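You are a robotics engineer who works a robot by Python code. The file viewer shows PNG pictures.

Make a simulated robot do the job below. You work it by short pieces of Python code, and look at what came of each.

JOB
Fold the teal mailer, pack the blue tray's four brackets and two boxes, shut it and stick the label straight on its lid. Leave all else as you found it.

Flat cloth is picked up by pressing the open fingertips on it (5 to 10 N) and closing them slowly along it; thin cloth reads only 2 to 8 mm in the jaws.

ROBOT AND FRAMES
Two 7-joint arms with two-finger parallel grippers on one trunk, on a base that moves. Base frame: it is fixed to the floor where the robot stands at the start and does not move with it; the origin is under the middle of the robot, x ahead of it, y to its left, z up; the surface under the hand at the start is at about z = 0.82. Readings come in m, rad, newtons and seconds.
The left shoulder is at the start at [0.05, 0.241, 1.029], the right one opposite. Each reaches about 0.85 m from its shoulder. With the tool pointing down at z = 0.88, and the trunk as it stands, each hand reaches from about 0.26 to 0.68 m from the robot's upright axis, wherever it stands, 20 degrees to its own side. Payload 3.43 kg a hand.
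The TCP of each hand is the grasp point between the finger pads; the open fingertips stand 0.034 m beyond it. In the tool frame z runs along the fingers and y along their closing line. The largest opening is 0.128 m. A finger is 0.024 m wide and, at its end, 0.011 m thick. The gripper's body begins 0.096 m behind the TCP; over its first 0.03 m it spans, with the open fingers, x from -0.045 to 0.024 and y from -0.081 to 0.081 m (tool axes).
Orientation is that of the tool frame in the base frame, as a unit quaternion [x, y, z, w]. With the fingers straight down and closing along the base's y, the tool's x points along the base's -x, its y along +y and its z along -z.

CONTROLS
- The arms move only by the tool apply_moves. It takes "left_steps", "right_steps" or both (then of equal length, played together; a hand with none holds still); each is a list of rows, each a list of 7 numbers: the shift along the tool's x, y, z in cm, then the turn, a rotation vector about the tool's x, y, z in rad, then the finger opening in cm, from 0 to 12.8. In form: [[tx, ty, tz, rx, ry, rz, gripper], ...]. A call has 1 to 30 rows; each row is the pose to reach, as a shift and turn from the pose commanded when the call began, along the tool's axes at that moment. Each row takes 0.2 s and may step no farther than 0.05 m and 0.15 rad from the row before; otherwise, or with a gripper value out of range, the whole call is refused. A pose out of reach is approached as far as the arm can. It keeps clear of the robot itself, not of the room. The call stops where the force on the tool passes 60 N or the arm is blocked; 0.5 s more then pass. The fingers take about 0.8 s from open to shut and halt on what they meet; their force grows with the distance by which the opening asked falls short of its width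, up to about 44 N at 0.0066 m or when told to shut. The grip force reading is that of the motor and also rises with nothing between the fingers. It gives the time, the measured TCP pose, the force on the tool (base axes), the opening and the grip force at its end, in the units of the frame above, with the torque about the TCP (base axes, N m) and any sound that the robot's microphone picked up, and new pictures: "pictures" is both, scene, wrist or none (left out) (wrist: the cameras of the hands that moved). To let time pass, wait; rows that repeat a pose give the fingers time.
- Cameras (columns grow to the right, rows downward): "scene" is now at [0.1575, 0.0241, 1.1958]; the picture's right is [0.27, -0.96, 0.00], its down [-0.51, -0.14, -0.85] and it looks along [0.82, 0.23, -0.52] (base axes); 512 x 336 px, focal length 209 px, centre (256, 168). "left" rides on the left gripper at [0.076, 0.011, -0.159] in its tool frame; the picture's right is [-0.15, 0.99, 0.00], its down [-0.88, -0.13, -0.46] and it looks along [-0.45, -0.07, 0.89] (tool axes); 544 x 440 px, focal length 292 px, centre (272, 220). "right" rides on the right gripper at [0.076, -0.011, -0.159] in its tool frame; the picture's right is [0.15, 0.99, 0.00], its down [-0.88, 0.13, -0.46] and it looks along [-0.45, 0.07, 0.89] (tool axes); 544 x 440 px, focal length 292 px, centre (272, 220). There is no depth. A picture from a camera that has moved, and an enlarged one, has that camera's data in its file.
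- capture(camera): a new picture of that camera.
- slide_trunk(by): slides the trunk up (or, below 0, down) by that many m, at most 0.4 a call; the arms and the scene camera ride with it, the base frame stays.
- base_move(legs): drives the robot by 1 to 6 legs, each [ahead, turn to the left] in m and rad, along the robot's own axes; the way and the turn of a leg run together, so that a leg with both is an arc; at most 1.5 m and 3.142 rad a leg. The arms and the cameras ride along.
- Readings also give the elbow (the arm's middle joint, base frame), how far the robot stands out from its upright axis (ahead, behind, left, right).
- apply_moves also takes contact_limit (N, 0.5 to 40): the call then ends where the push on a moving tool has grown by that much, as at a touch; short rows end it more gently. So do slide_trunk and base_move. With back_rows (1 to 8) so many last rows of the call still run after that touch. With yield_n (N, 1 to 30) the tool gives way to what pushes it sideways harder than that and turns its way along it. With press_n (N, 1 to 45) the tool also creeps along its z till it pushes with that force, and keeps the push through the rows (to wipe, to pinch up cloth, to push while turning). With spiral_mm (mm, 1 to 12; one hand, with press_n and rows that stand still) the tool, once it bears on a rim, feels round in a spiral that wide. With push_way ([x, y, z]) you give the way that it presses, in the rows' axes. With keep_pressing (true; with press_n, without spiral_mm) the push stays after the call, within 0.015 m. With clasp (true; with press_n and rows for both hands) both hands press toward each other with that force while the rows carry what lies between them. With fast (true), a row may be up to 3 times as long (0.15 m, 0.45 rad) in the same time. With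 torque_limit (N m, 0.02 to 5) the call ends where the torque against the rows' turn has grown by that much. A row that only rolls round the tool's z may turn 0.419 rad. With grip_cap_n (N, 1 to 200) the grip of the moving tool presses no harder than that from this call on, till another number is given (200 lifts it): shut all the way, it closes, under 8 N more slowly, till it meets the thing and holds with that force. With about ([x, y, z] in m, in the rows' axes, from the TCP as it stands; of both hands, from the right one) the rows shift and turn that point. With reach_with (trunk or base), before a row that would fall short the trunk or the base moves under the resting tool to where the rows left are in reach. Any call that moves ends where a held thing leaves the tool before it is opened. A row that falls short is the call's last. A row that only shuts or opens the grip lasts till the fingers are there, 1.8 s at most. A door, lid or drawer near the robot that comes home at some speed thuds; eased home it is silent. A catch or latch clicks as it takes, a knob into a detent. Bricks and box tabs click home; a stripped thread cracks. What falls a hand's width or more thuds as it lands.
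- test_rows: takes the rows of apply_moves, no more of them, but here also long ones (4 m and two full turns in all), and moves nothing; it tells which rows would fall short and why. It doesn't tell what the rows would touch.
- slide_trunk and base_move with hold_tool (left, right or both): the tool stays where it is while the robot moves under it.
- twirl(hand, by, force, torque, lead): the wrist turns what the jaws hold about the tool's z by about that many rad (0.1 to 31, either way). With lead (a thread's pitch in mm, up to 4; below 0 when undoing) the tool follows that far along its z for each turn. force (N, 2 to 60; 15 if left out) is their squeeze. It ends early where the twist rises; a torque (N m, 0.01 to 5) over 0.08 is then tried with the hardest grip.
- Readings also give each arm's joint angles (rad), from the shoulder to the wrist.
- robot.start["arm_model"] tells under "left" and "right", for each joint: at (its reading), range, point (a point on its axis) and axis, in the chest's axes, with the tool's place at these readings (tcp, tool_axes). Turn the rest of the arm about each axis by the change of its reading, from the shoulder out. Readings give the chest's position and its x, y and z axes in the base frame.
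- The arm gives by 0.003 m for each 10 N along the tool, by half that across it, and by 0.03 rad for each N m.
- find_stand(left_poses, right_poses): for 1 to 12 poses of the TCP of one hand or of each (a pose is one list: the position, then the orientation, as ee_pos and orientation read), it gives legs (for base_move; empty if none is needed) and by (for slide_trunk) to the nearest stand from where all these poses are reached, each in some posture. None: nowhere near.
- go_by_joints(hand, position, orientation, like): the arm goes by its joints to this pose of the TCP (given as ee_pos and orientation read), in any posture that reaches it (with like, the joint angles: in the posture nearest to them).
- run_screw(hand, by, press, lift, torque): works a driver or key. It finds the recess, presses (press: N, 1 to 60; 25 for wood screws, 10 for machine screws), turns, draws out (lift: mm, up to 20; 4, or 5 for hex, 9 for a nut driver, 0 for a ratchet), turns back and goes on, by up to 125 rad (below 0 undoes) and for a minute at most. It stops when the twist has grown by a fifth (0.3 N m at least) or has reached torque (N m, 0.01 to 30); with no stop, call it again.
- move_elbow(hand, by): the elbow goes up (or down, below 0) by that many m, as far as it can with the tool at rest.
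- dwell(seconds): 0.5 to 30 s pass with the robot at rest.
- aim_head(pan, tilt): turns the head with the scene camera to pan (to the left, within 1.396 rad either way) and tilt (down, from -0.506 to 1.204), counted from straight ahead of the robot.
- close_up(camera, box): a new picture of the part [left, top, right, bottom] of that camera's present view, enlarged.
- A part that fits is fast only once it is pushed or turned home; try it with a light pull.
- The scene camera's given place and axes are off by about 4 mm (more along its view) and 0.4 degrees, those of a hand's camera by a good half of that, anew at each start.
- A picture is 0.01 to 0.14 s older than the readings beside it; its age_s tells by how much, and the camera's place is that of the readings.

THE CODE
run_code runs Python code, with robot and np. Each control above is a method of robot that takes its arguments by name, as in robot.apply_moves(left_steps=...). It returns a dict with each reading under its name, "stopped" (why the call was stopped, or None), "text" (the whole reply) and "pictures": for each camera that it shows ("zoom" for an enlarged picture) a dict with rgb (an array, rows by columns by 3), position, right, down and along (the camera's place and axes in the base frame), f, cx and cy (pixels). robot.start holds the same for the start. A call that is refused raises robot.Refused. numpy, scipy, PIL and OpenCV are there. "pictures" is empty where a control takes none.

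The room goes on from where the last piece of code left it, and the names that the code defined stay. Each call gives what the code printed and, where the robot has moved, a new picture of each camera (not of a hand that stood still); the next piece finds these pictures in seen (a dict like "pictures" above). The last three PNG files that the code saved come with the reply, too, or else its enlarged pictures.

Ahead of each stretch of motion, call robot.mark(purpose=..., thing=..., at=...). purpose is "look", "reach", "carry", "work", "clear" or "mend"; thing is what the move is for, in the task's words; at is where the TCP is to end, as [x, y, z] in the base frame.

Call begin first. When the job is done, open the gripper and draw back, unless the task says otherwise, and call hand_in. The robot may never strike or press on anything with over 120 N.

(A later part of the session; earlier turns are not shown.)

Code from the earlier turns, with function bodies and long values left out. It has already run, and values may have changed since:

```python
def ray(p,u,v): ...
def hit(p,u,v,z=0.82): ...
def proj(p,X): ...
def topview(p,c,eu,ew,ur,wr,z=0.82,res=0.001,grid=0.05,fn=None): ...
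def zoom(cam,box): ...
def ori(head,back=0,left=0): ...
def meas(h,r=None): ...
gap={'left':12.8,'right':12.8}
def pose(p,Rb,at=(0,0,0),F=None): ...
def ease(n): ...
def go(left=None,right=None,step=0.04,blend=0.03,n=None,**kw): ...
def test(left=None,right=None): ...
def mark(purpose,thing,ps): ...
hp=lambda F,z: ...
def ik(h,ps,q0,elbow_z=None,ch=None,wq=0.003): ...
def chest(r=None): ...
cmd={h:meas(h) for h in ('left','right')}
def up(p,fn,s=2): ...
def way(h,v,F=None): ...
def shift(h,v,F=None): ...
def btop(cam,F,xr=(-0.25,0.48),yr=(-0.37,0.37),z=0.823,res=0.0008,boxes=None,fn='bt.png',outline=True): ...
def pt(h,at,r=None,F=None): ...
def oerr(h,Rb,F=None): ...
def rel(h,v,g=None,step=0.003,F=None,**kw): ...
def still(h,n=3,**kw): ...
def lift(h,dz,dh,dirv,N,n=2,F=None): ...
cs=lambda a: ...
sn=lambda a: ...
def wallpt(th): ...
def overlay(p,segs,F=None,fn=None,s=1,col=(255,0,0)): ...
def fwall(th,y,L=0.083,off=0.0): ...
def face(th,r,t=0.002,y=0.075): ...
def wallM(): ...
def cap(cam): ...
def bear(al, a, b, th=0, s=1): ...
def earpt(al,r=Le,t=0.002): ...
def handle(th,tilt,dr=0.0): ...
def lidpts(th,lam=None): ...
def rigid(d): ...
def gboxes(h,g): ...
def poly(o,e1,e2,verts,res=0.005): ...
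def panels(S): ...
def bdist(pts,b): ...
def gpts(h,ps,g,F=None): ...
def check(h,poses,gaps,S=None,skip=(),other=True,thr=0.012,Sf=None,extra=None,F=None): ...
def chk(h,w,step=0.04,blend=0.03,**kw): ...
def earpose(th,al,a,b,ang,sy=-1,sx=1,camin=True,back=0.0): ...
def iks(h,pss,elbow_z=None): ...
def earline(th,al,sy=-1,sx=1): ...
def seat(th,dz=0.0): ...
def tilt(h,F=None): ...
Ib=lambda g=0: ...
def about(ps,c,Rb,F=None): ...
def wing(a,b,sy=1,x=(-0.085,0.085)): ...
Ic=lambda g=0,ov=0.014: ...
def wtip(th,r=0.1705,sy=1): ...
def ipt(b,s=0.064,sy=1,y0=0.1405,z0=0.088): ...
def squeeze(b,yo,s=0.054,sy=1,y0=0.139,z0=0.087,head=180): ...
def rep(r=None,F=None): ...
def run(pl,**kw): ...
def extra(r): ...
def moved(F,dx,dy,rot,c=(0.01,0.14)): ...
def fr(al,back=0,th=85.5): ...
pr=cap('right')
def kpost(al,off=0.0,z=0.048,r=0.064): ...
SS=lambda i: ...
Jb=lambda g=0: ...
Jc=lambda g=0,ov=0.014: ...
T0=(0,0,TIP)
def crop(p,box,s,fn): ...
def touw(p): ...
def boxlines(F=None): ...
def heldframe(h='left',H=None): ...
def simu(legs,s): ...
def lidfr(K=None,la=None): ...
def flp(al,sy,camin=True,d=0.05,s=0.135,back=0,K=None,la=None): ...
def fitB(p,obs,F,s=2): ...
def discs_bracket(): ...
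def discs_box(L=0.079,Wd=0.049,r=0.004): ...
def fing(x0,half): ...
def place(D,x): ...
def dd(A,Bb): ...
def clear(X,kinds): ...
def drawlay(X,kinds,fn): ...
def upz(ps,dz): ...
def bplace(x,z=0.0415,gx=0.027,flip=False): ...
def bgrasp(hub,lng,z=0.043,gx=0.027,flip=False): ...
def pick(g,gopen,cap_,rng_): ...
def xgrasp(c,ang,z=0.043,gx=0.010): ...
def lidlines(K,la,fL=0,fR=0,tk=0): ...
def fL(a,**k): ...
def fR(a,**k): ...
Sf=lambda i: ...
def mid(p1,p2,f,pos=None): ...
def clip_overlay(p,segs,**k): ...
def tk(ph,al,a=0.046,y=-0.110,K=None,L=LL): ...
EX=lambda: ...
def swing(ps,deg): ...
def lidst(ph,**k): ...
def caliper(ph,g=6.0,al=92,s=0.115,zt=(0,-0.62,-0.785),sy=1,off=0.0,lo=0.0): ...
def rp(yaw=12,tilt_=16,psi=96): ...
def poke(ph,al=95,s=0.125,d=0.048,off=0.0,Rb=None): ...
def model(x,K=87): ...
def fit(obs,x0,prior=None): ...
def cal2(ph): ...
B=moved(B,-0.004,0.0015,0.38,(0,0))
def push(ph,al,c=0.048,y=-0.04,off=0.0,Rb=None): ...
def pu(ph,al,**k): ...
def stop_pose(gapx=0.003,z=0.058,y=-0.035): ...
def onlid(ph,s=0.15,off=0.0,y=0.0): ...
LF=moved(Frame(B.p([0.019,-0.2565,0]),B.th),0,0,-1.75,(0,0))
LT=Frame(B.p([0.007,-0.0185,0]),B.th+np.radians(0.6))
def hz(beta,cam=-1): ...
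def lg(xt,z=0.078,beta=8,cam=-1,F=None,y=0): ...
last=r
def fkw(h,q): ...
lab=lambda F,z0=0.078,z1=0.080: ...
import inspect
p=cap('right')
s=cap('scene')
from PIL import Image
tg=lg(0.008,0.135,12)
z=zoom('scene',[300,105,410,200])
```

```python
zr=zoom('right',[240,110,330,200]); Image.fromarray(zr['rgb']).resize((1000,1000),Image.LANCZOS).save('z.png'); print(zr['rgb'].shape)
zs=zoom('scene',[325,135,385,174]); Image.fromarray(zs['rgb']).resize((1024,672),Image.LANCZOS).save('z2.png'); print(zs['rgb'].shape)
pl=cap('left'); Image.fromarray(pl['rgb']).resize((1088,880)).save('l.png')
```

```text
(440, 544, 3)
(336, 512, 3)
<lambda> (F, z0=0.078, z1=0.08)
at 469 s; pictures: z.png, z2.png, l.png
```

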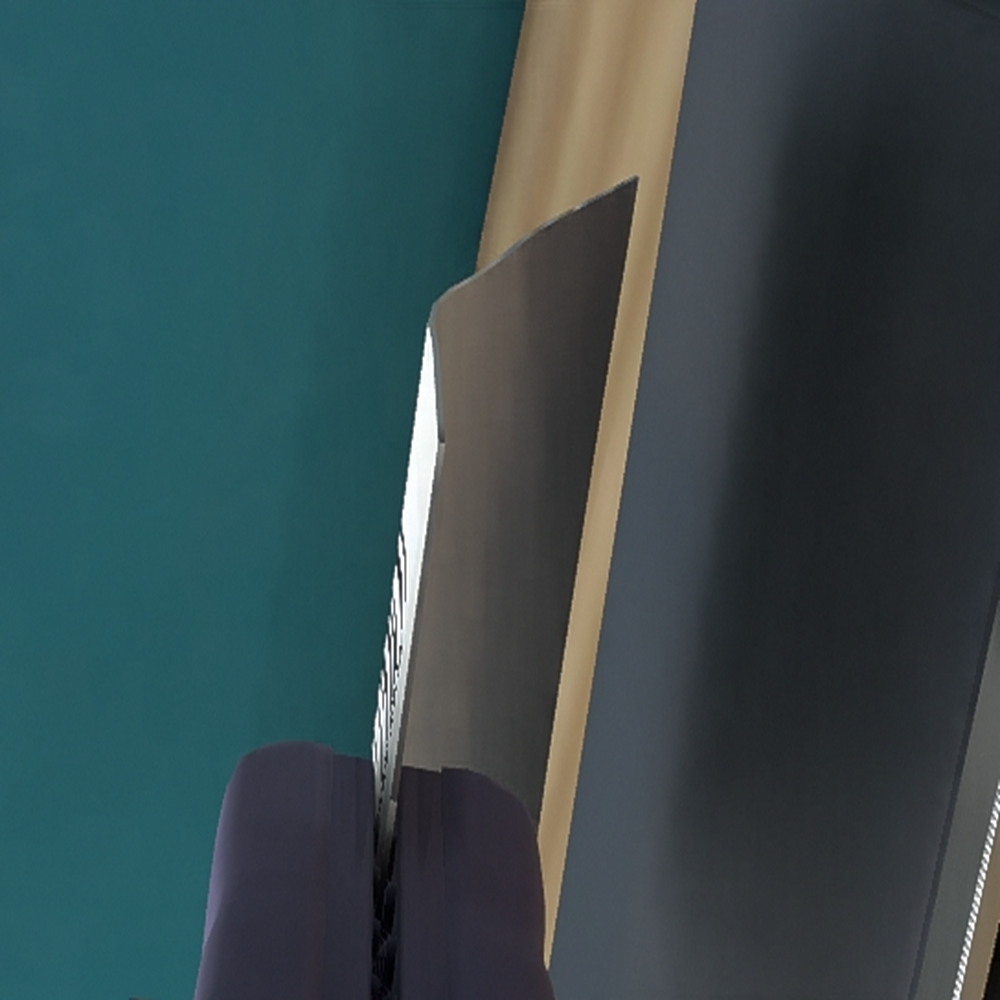

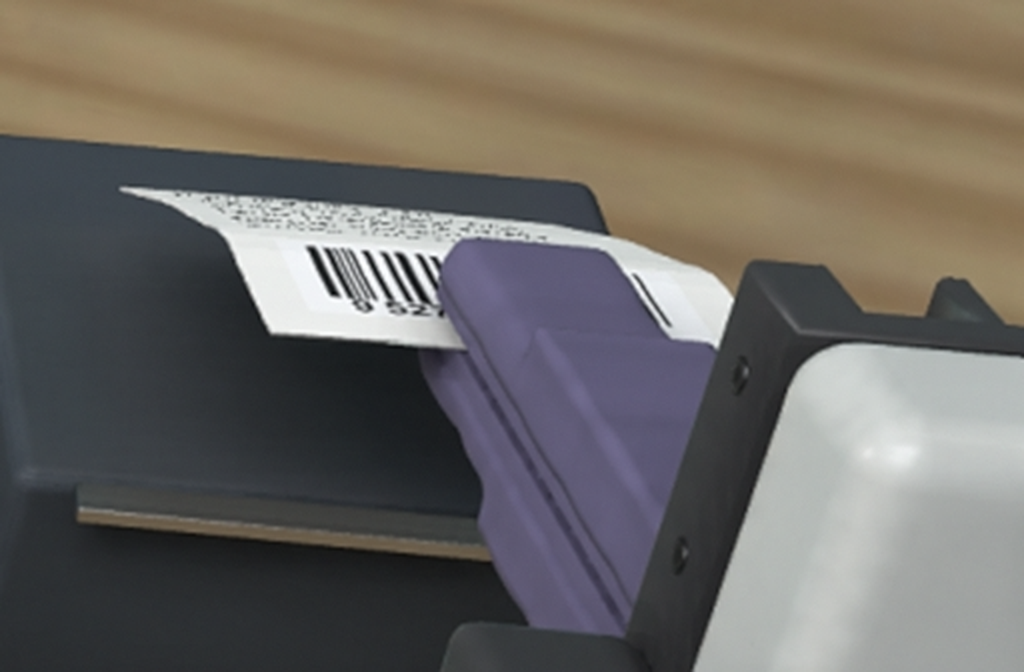

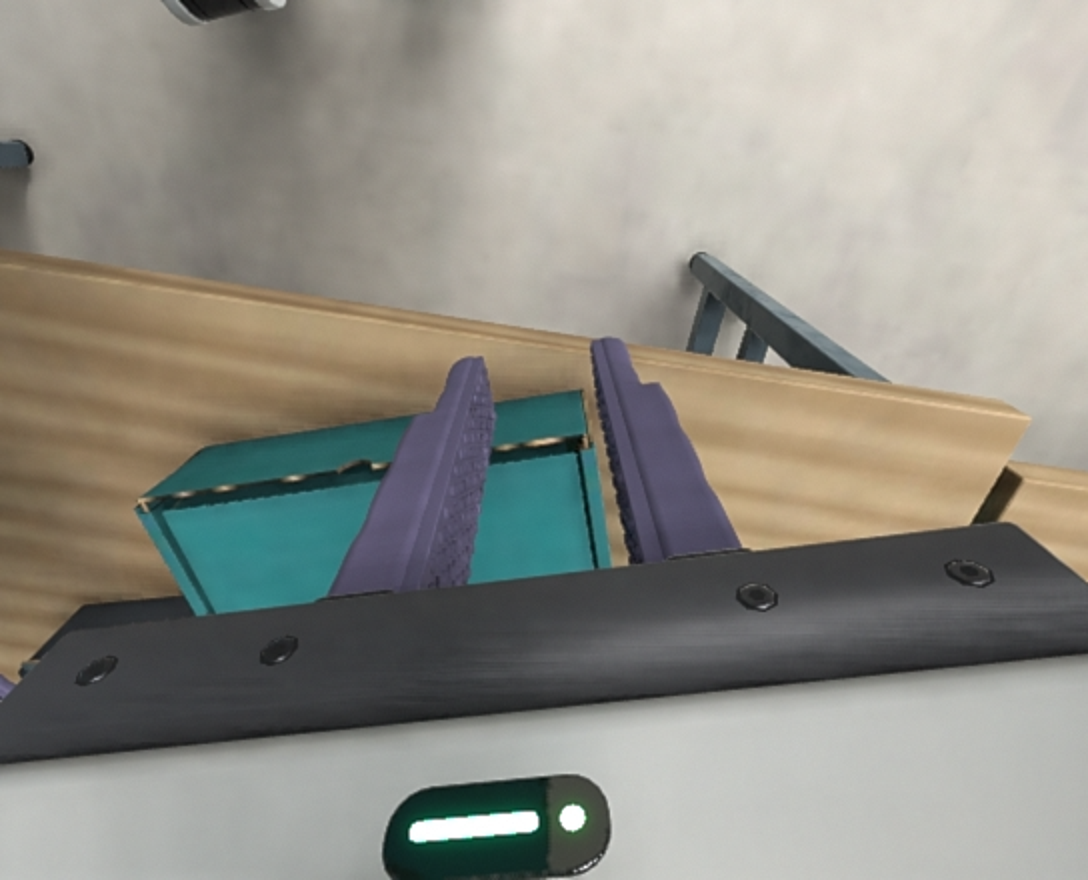

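```python
pm,Rm=meas('right')
def plane_hit(p,u,v,xp):
    d=ray(p,u,v); 
    if isinstance(d,tuple): d=d[1]
    o=np.array(p['position'])
    ot=Rm.T@(o-pm); dt=Rm.T@d
    t=(xp-ot[0])/dt[0]
    return ot+t*dt
print('right cam, right edge')
for (u,v) in [(443,443),(437,380),(430,322),(440,298),(480,271),(545,225),(590,200),(638,177)]:
    q=plane_hit(zr,u*544/1000,v*440/1000,0.0375); print((u,v),np.round((q-np.array(T0))*1000,1))
print('scene, left edge')
for (u,v) in [(272,334),(220,230),(200,221),(165,202),(120,188)]:
    q=plane_hit(zs,u/2,v/2,-0.0375); print((u,v),np.round((q-np.array(T0))*1000,1))
print(zr['f'],zr['cx'],zr['cy'])
# finger outline for calibration
def tp(q): return pm+Rm@np.array(q)
for q in [(0.012,0,0.034),(-0.012,0,0.034),(0.012,-0.011,0.034),(-0.012,-0.011,0.034)]:
    print(q, np.array(proj(zr,tp(q)))*np.array([1000/544,1000/440]), np.array(proj(zs,tp(q)))*2)
```

```text
right cam, right edge
(443, 443) [ 37.5  -3.2 -22.5]
(437, 380) [37.5 -3.4 -7.4]
(430, 322) [37.5 -3.6  8.5]
(440, 298) [37.5 -2.7 16.7]
(480, 271) [37.5  0.8 28.5]
(545, 225) [37.5  7.5 51.5]
(590, 200) [37.5 12.7 66.9]
(638, 177) [37.5 18.8 83.4]
scene, left edge
(272, 334) [-37.5  -4.  -20.9]
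(220, 230) [-37.5  -3.9  19.1]
(200, 221) [-37.5  -0.1  31.5]
(165, 202) [-37.5   6.6  55.1]
(120, 188) [-37.5  17.3  86.6]
1427.2 208.4 537.8
(0.012, 0, 0.034) [427.53649461 767.39891009] [563.53714409 330.06253684]
(-0.012, 0, 0.034) [ 382.3657202  1110.72457398] [404.96727866 315.94951266]
(0.012, -0.011, 0.034) [286.9285596 742.6713681] [583.02443043 266.14478436]
(-0.012, -0.011, 0.034) [ 248.68403477 1088.37337942] [422.82366869 252.18671855]
at 469 s; pictures: none, as the robot has not moved
```

```python
from scipy.spatial import cKDTree
def boxpts(x0,x1,y0,y1,z0,z1,d=0.008):
    xs=np.linspace(x0,x1,max(2,int((x1-x0)/d)+1)); ys=np.linspace(y0,y1,max(2,int((y1-y0)/d)+1)); zs_=np.linspace(z0,z1,max(2,int((z1-z0)/d)+1))
    return np.array(np.meshgrid(xs,ys,zs_)).reshape(3,-1).T
def handcloud(g,side):
    g=g/200
    P=[boxpts(-0.012,0.012,g,g+0.015,-0.03,0.034),boxpts(-0.012,0.012,-g-0.015,-g,-0.03,0.034),
       boxpts(-0.015,0.015,-g-0.028,g+0.028,-0.096,-0.03),
       boxpts(-0.045,0.03,-0.085,0.085,-0.16,-0.096),boxpts(-0.05,0.05,-0.05,0.05,-0.32,-0.16),
       boxpts(0.05,0.105,-0.025+0.011*side,0.025+0.011*side,-0.205,-0.145)]
    return np.vstack(P)
def hh(pL,pR,gl=2,gr=0):
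    a=pL[0]+handcloud(gl,1)@pL[1].T; b=pR[0]+handcloud(gr,-1)@pR[1].T
    return cKDTree(a).query(b)[0].min()
Rfin=lg(-0.0334,0.0975,18,-1,LT); Rhov=lg(-0.02,0.15,18,-1,LT)
print(test(right=[Rhov,Rfin]) if False else '')
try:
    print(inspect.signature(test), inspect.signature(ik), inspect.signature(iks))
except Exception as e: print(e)
for head in (180,165,150):
  for back,left in ((8,0),(12,10),(15,15),(20,0),(20,10),(10,20)):
    pL=pose([0.04,0,0.086],ori(head,back,left),T0,LT)
    print(head,back,left,round(hh(pL,Rfin),3), np.round(pL[1][:,2],2))
```

```text
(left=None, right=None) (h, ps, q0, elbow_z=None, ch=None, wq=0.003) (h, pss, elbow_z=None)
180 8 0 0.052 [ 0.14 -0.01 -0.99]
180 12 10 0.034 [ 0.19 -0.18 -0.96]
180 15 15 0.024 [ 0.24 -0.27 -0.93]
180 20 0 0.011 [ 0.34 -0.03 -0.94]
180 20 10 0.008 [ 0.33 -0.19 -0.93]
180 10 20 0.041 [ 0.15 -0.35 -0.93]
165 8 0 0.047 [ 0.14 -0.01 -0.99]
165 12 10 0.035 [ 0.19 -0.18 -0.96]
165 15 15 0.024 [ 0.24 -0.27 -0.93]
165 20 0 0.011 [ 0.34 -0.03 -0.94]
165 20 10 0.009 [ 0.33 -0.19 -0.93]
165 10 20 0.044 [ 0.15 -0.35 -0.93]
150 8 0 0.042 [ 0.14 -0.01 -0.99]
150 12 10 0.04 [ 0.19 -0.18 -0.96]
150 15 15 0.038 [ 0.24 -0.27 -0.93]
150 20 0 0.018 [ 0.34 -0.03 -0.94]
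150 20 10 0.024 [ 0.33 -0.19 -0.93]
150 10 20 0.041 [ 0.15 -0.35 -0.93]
at 469 s; pictures: none, as the robot has not moved
```

```python
for head in (180,155):
  for back,left in ((8,0),(10,10),(12,10),(10,20),(12,16),(15,15)):
    pH=pose([0.04,0,0.16],ori(head,back,left),T0,LT)
    pL=pose([0.04,0,0.08],ori(head,back,left),T0,LT)
    print('==',head,back,left)
    r=test(left=[(pH,2),(pL,2)])
    if r is not None: print(str(r)[:300])
print('right'); r=test(right=[(Rhov,0),(Rfin,0),(lg(-0.075,0.112,18,-1,LT),0.6),(lg(-0.13,0.135,18,-1,LT),0.6)]); print(str(r)[:500])
```

```text
== 180 8 0
every row is in reach
{'stopped': None, 'text': 'every row is in reach', 'every row is in reach': '', 'pictures': {}}
== 180 10 10
every row is in reach
{'stopped': None, 'text': 'every row is in reach', 'every row is in reach': '', 'pictures': {}}
== 180 12 10
every row is in reach
{'stopped': None, 'text': 'every row is in reach', 'every row is in reach': '', 'pictures': {}}
== 180 10 20
every row is in reach
{'stopped': None, 'text': 'every row is in reach', 'every row is in reach': '', 'pictures': {}}
== 180 12 16
every row is in reach
{'stopped': None, 'text': 'every row is in reach', 'every row is in reach': '', 'pictures': {}}
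== 180 15 15
every row is in reach
{'stopped': None, 'text': 'every row is in reach', 'every row is in reach': '', 'pictures': {}}
== 155 8 0
every row is in reach
{'stopped': None, 'text': 'every row is in reach', 'every row is in reach': '', 'pictures': {}}
== 155 10 10
every row is in reach
{'stopped': None, 'text': 'every row is in reach', 'every row is in reach': '', 'pictures': {}}
== 155 12 10
every row is in reach
{'stopped': None, 'text': 'every row is in reach', 'every row is in reach': '', 'pictures': {}}
== 155 10 20
every row is in reach
{'stopped': None, 'text': 'every row is in reach', 'every row is in reach': '', 'pictures': {}}
== 155 12 16
every row is in reach
{'stopped': None, 'text': 'every row is in reach', 'every row is in reach': '', 'pictures': {}}
== 155 15 15
every row is in reach
{'stopped': None, 'text': 'every row is in reach', 'every row is in reach': '', 'pictures': {}}
right
every row is in reach
{'stopped': None, 'text': 'every row is in reach', 'every row is in reach': '', 'pictures': {}}
at 469 s; pictures: scene
```

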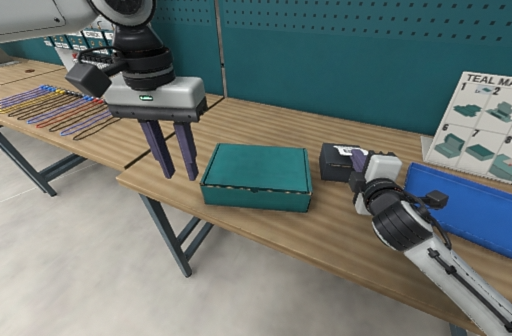

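```python
Rhov=lg(-0.018,0.152,17,-1,LT)
Rvia=pose([0.012,-0.20,0.16],hz(15,-1),T0,B) if False else None
# via point: above the gap between dispenser and box
pv=mid(cmd['right'],Rhov) if False else None
p0,R0=cmd['right']
from scipy.spatial.transform import Rotation as Rot, Slerp
sl=Slerp([0,1],Rot.from_matrix([R0,Rhov[1]]))
via=(p0+0.22*(Rhov[0]-p0)+np.array([0,0,0.02]), sl(0.22).as_matrix())
LO=ori(180,6,0)
Lhov=pose([0.038,0.075,0.15],LO,T0,LT)
# clearance on the way
pl0=cmd['left']; sll=Slerp([0,1],Rot.from_matrix([pl0[1],Lhov[1]]))
print([round(hh((pl0[0]+s*(Lhov[0]-pl0[0]),sll(s).as_matrix()),(p0+s*(Rhov[0]-p0)+np.array([0,0,0.02]),sl(s).as_matrix())),3) for s in np.linspace(0,1,6)])
test(left=[(Lhov,2)],right=[(via,0),(Rhov,0)])
mark('carry','label',Rhov)
r=go(left=[(Lhov,2.0)],right=[(via,0),(Rhov,0)],step=0.022,blend=0.03)
pl=cap('left'); Image.fromarray(pl['rgb']).resize((1088,880)).save('l.png')
zs=zoom('scene',[195,110,335,215]); Image.fromarray(zs['rgb']).resize((1024,672),Image.LANCZOS).save('z2.png')
pr=cap('right'); Image.fromarray(pr['rgb']).resize((1088,880)).save('r.png')
```

```text
[np.float64(0.252), np.float64(0.192), np.float64(0.131), np.float64(0.072), np.float64(0.065), np.float64(0.044)]
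Traceback (most recent call last):
  File "code184", line 14, in <module>
    test(left=[(Lhov,2)],right=[(via,0),(Rhov,0)])
    ~~~~^^^^^^^^^^^^^^^^^^^^^^^^^^^^^^^^^^^^^^^^^^
  File "code12", line 106, in test
    r=robot.test_rows(**args); print(r['text']); return r
Refused: give rows for one hand, or as many for the one as for the other
at 469 s; pictures: none, as the robot has not moved
```

```python
lvia=(pl0[0]+0.22*(Lhov[0]-pl0[0]),sll(0.22).as_matrix())
r=test(left=[(lvia,3.2),(Lhov,2)],right=[(via,0),(Rhov,0)])
assert 'every row' in r['text']
mark('carry','label',Rhov)
r=go(left=[(lvia,3.2),(Lhov,2.0)],right=[(via,0),(Rhov,0)],step=0.022,blend=0.03)
pl=cap('left'); Image.fromarray(pl['rgb']).resize((1088,880)).save('l.png')
zs=zoom('scene',[195,110,335,215]); Image.fromarray(zs['rgb']).resize((1024,672),Image.LANCZOS).save('z2.png')
pr=cap('right'); Image.fromarray(pr['rgb']).resize((1088,880)).save('r.png')
```

```text
every row is in reach
t 472.5 stopped: None
 l box [41.2, 56.4, 185.3] F [-0.1, -0.1, 0.5] T [0.02, -0.04, 0.02] gap 0.0205 gf 0.1 q [1.79, 0.06, -1.74, 0.6, 1.77, -1.57, 0.52]
 r box [-43.3, -18.7, 162.5] F [0.6, 0.5, 1.0] T [0.0, 0.0, 0.01] gap 0.0002 gf 19.1 q [0.64, -0.04, -0.99, 1.84, -0.54, -1.49, -0.64]
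at 472 s; pictures: scene, right, left, l.png, z2.png, r.png
```

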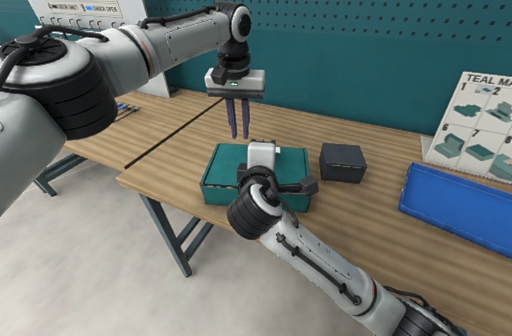

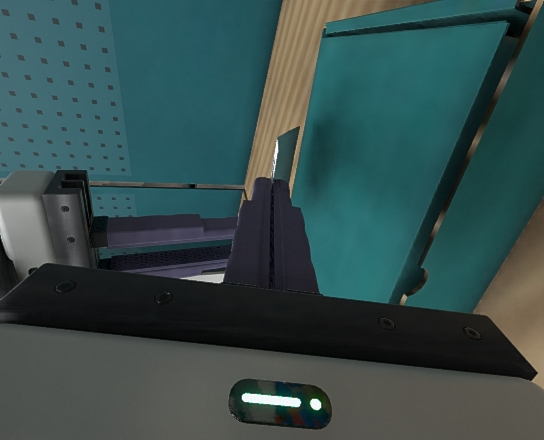

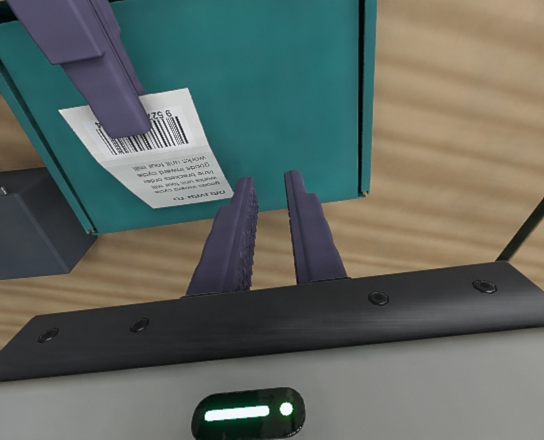

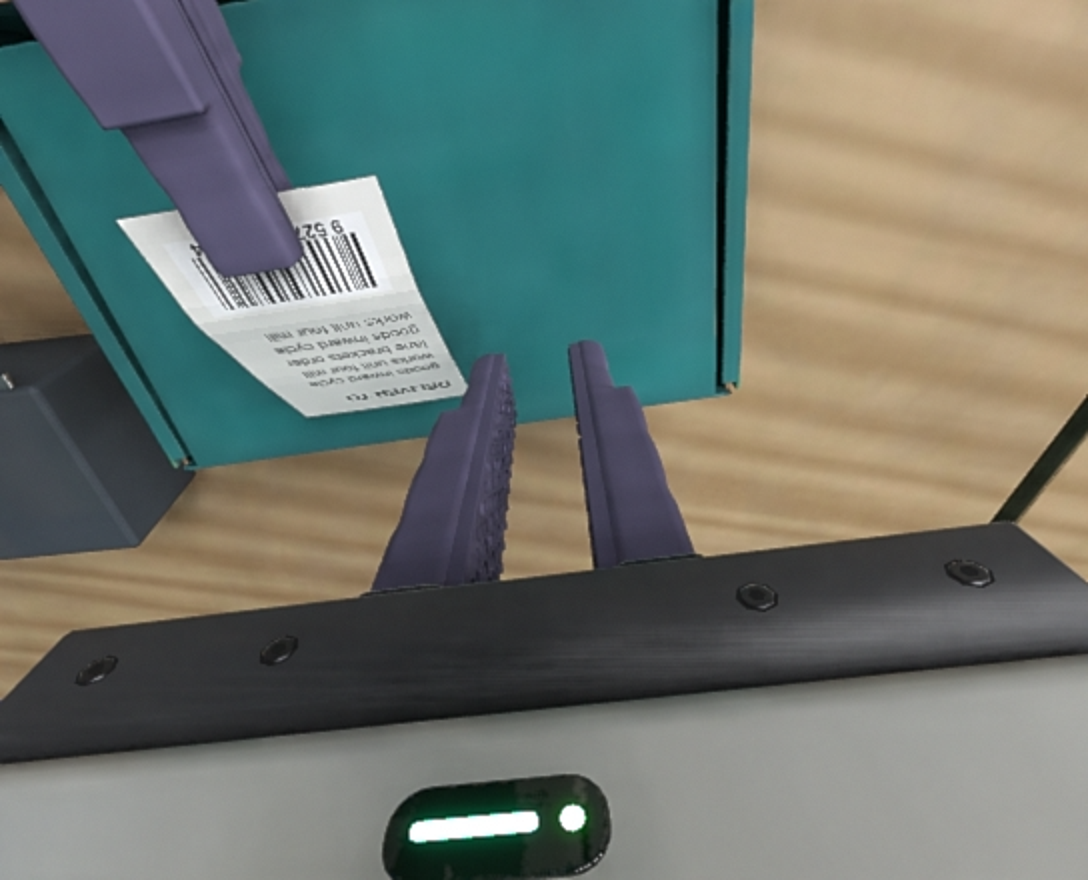

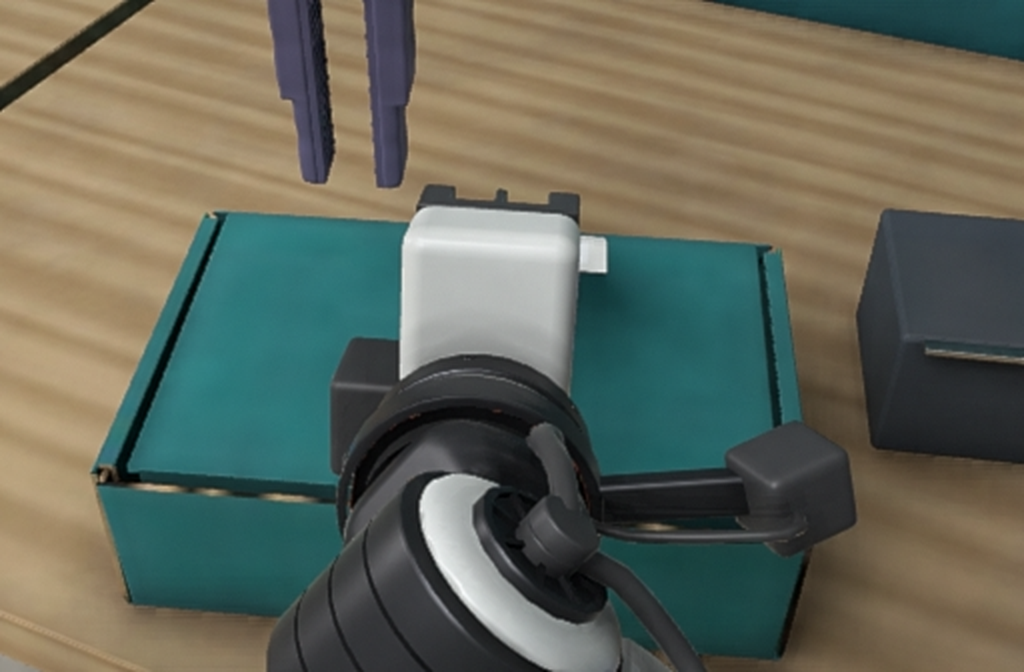

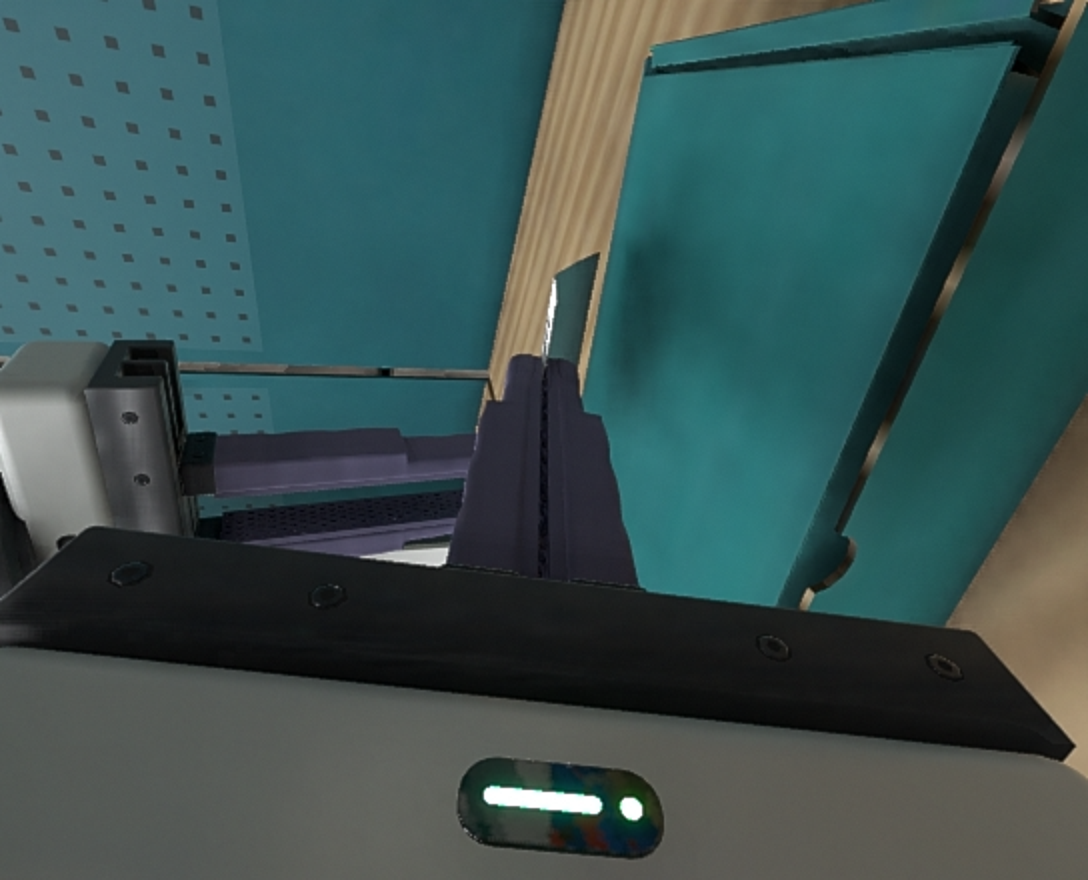

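```python
zl=zoom('left',[45,70,245,232]); Image.fromarray(zl['rgb']).resize((1088,880),Image.LANCZOS).save('z.png')
def hitF(p,u,v,z,F=LT):
    X=hit(p,u,v,0.82+z); return F.R.T@(X-F.o)
pm,Rm=meas('right')
def toF(q,F=LT): return F.R.T@(pm+Rm@(np.array(q)+np.array(T0))-F.o)
print('model near',toF([0,0,-0.021]),'hinge',toF([0,0,0.017]),'far',toF([0,0.0215,0.087]))
zn=toF([0,0,-0.021])[2]; zh=toF([0,0,0.017])[2]; zf=toF([0,0.0215,0.087])[2]
def seg(a,b,z,nm):
    A=hitF(pl,a[0]/2,a[1]/2,z); Bq=hitF(pl,b[0]/2,b[1]/2,z); d=Bq-A
    print(nm,np.round(A*1000,1),np.round(Bq*1000,1),'len',round(np.linalg.norm(d)*1000,1),'ang',round(np.degrees(np.arctan2(d[1],d[0])),2))
seg((118,220),(377,176),zn,'near')
seg((195,324),(421,291),zh,'hinge')
seg((306,417),(466,394),zf,'far')
seg((188,467),(720,395),0.0875,'lid rear')
seg((717,0),(717,395),0.086,'lid left')
seg((0,120),(188,467),0.086,'lid right')
tv=topview if 'topview' in globals() else None
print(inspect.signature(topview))
```

```text
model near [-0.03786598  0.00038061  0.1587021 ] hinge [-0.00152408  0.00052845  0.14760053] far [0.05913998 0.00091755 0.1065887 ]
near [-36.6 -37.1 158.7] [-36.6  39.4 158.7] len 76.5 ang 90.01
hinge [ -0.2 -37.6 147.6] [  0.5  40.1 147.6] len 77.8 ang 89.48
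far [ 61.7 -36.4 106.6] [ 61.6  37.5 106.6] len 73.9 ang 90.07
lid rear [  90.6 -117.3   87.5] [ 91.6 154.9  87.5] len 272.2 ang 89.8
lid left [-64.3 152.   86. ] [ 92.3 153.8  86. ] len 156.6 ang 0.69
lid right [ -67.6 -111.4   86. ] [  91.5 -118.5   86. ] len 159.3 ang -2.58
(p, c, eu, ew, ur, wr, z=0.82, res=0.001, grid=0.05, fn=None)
at 472 s; pictures: z.png
```

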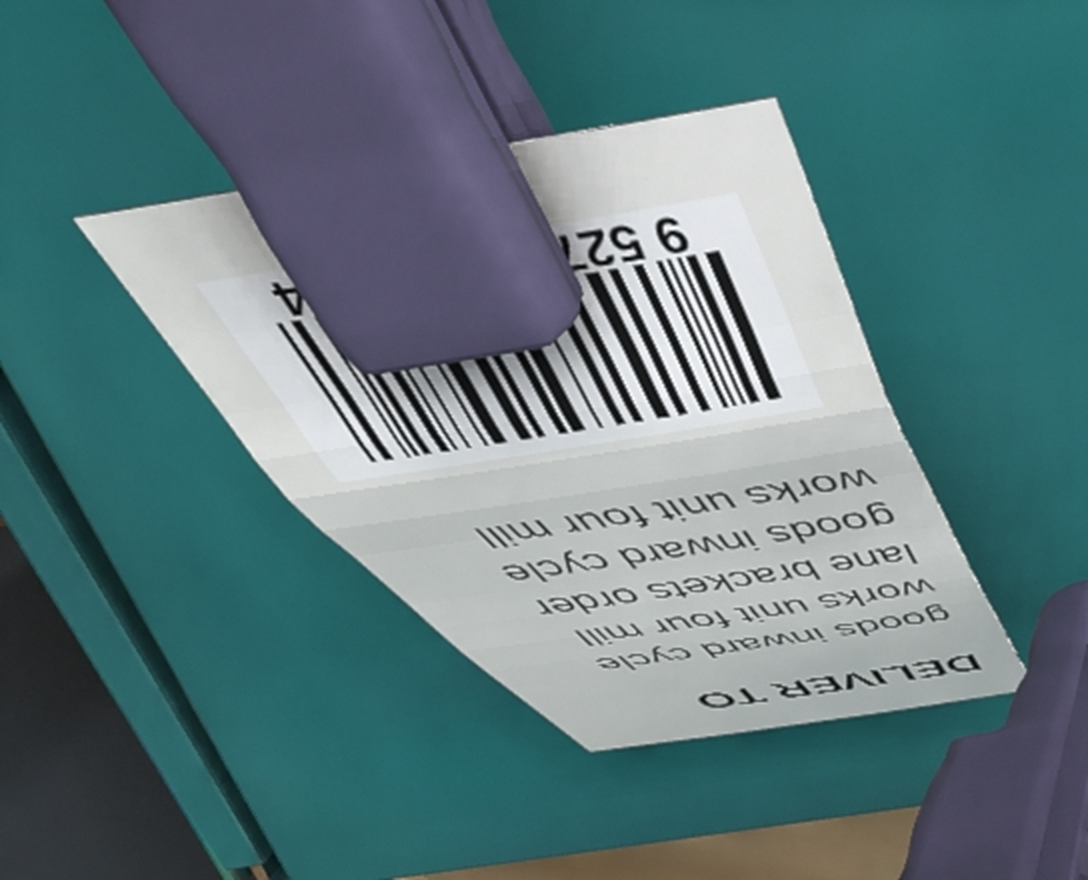

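```python
R1=lg(-0.0225,0.132,17,-1,LT); R1b=lg(-0.031,0.114,17,-1,LT); R2=lg(-0.035,0.0975,17,-1,LT)
L1=pose([0.038,0.045,0.142],LO,T0,LT); L1b=pose([0.038,0.015,0.128],LO,T0,LT); L2=pose([0.038,0.001,0.108],LO,T0,LT)
print(hh(L2,R2))
r=test(left=[(L1,2),(L1b,2),(L2,2)],right=[(R1,0),(R1b,0),(R2,0)])
assert 'every row' in r['text']
mark('carry','label',R2)
r=go(left=[(L1,2),(L1b,2),(L2,2)],right=[(R1,0),(R1b,0),(R2,0)],step=0.008,blend=0.01)
pl=cap('left'); Image.fromarray(pl['rgb']).resize((1088,880)).save('l.png')
zr=zoom('right',[200,90,380,235]); Image.fromarray(zr['rgb']).resize((1088,880),Image.LANCZOS).save('r.png')
```

```text
0.05592592341529097
every row is in reach
t 475.5 stopped: None
 l box [41.0, -18.2, 142.0] F [-0.3, -0.5, -0.2] T [-0.02, -0.0, -0.01] gap 0.0205 gf 0.1 q [1.69, -0.21, -1.72, 0.3, 1.72, -1.54, 0.5]
 r box [-59.3, -20.1, 107.6] F [0.3, 0.1, -0.4] T [-0.04, 0.01, 0.03] gap 0.0002 gf 19.3 q [0.55, 0.02, -1.07, 1.81, -0.62, -1.43, -0.52]
at 475 s; pictures: scene, right, left, l.png, r.png
```

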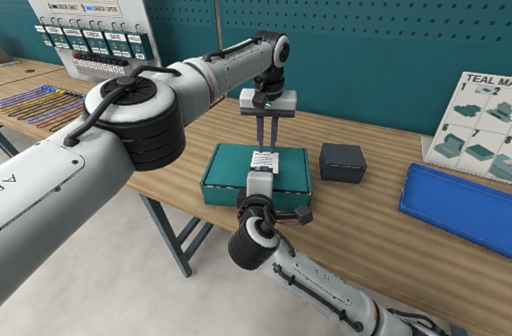

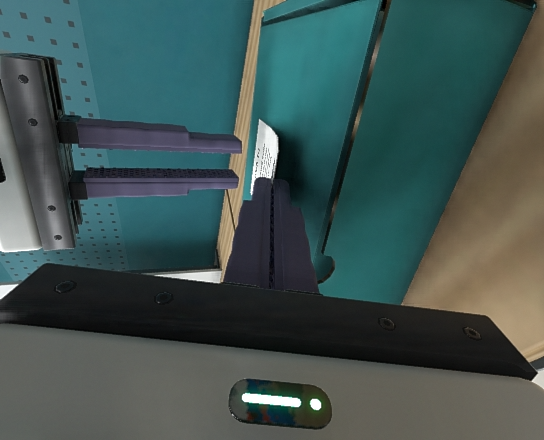

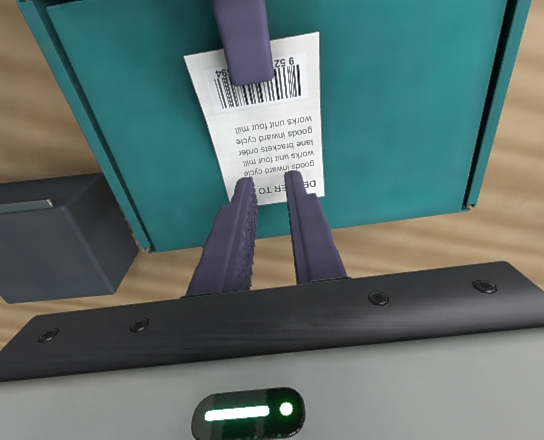

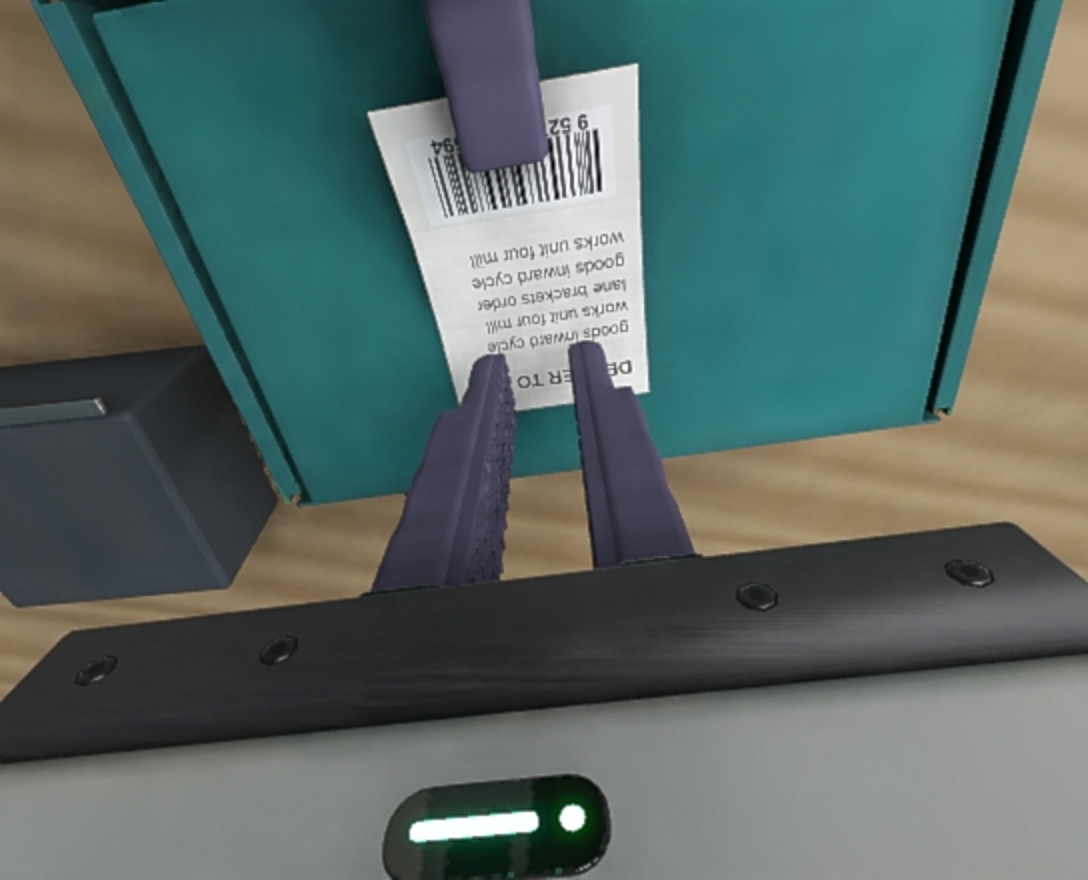

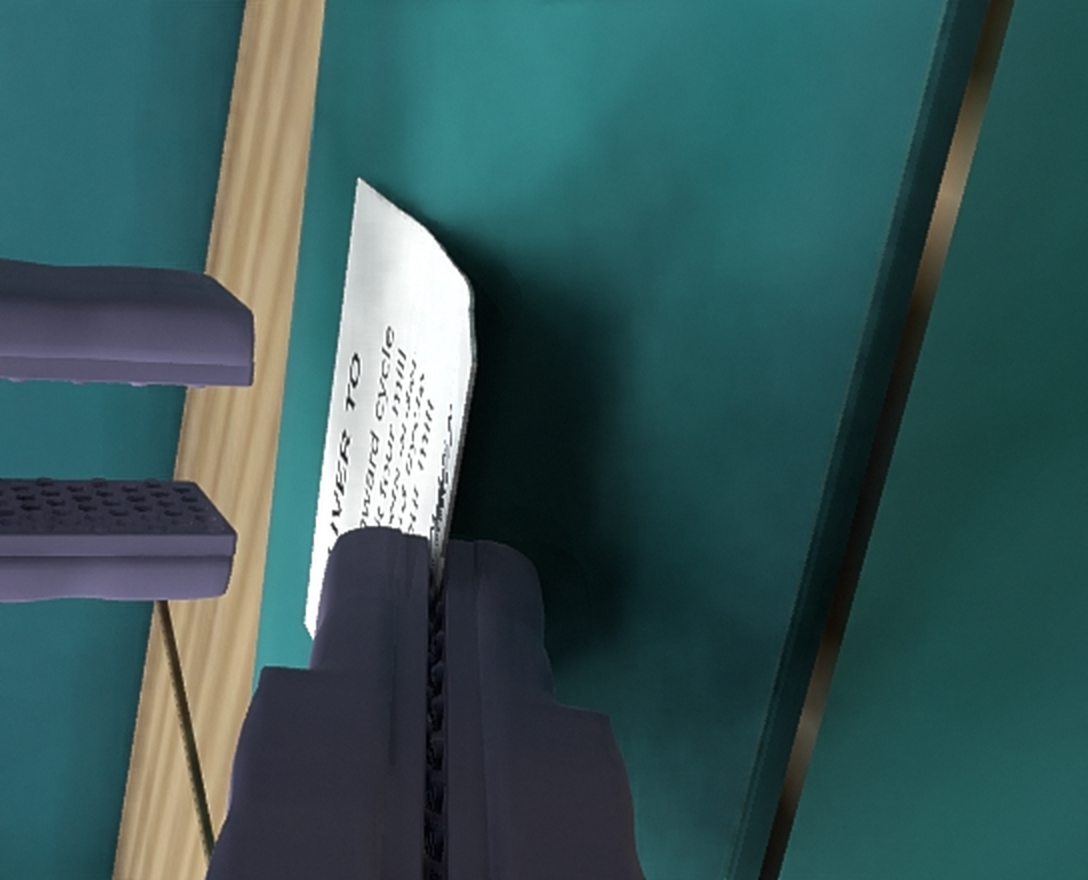

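```python
pm,Rm=meas('right'); zn=toF([0,0,-0.021])[2]
seg((368,112),(638,64),zn,'near')
seg((516,410),(649,393),0.0865,'far')
seg((302,505),(926,421),0.0875,'lid rear')
LO2=ori(180,10,0)
L3=pose([0.038,0.001,0.080],LO2,T0,LT)
print(hh(L3,R2))
r=test(left=[(L3,2)])
assert 'every row' in r['text']
mark('work','label',pose([0.038,0.001,0.086],LO2,T0,LT))
L3a=pose([0.038,0.001,0.094],LO2,T0,LT)
r=go(left=[(L3a,2),(L3,2)],step=0.003,blend=0.002,contact_limit=6)
print(pt('left',T0,F=LT), last['left_force'])
zr=zoom('right',[200,90,380,235]); Image.fromarray(zr['rgb']).resize((1088,880),Image.LANCZOS).save('r.png')
```

```text
near [-53.  -36.  103.8] [-53.   39.8 103.8] len 75.7 ang 90.0
far [ 58.3 -14.1  86.5] [59.  39.8 86.5] len 53.9 ang 89.23
lid rear [  90.7 -116.7   87.5] [ 89.9 152.7  87.5] len 269.4 ang 90.17
0.043523654507825436
every row is in reach
t 479.1 stopped: stopped in row 15 (left hand): the force on the tool changed by as much as was asked; the commanded pose now lies on the row's line, as far along as the tool got
 l box [40.7, -16.9, 119.9] F [-0.4, 0.3, 0.7] T [0.03, -0.01, 0.01] gap 0.0206 gf 0.0 q [1.71, -0.06, -1.81, 0.65, 1.75, -1.4, 0.68]
 r box [-59.0, -20.1, 107.6] F [-0.4, 1.0, 0.6] T [-0.02, -0.02, 0.02] gap 0.0002 gf 18.3 q [0.55, 0.02, -1.07, 1.81, -0.62, -1.43, -0.52]
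[39.5  1.1 86.4] [-0.4, 0.3, 0.7]
at 479 s; pictures: scene, left, r.png
```

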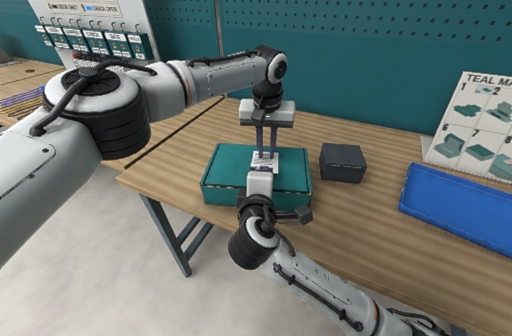

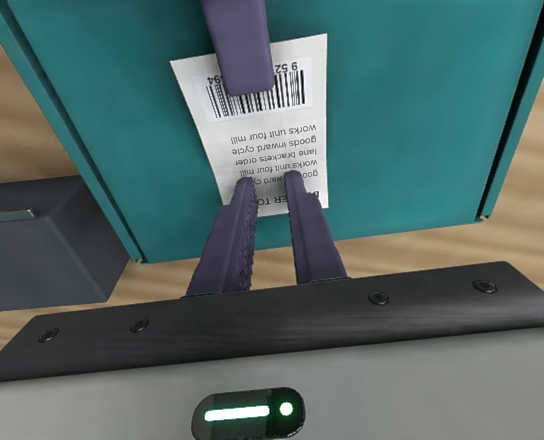

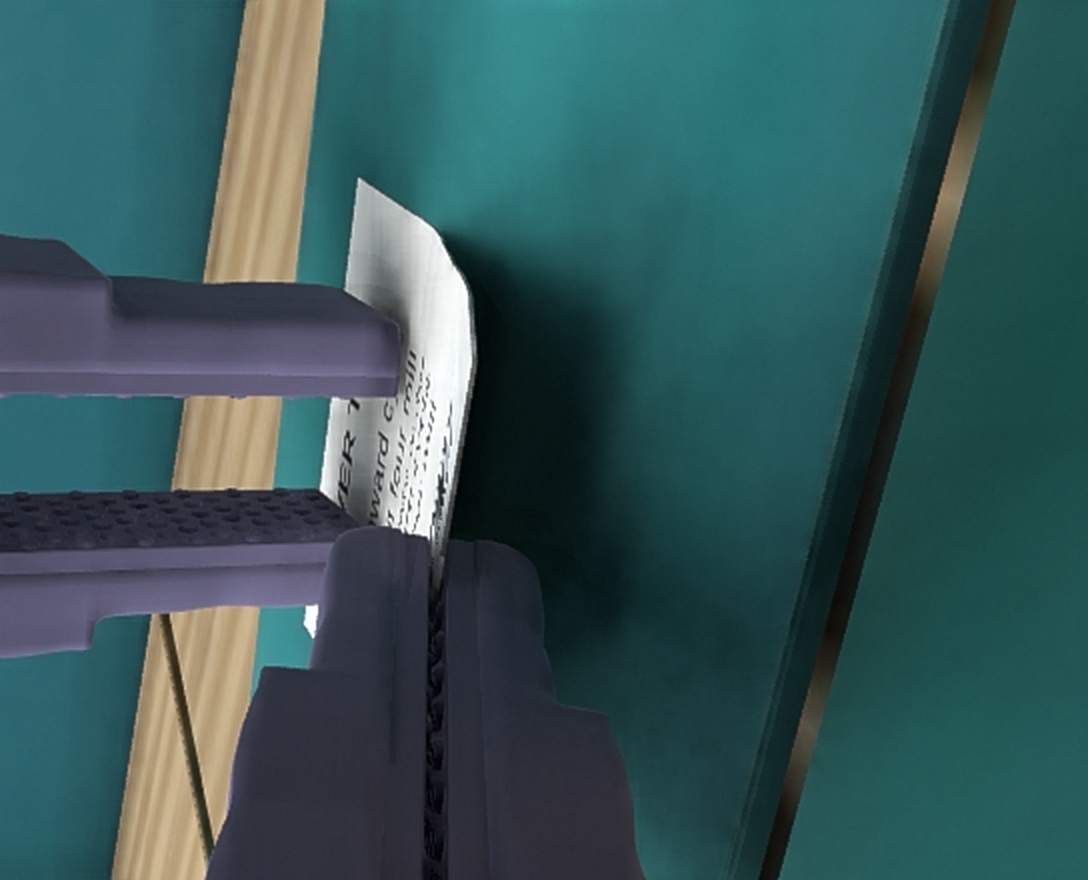

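```python
cmd['left']=(meas('left')[0],cmd['left'][1])
pw=(cmd['left'][1].T@np.array([0,0,-1.])).tolist()
mark('work','label',cmd['left'])
r=run({'left':([cmd['left']]*2,[2,2])},press_n=8,push_way=pw,keep_pressing=True)
print(last['left_force'], pt('left',T0,F=LT))
R3=(cmd['right'][0]-0.045*cmd['right'][1][:,2],cmd['right'][1])
mark('clear','label',R3)
p0=cmd['right']
ps=[p0]+[(p0[0]+(R3[0]-p0[0])*s,p0[1]) for s in (0.08,0.2,0.35,0.5,0.65,0.82,1.0)]
r=run({'right':(ps,[0.55]*len(ps))})
print(last['left_force'],last['right_force'],last['stopped'],last['right_finger_gap'])
pl=cap('left'); Image.fromarray(pl['rgb']).resize((1088,880)).save('l.png')
zr=zoom('right',[200,90,380,235]); Image.fromarray(zr['rgb']).resize((1088,880),Image.LANCZOS).save('r.png')
```

```text
[-0.8, 0.7, 8.3] [39.5  1.1 86.2]
[-0.8, 0.1, 8.1] [-0.8, 0.7, 0.0] None 0.0049
at 482 s; pictures: scene, right, l.png, r.png
```

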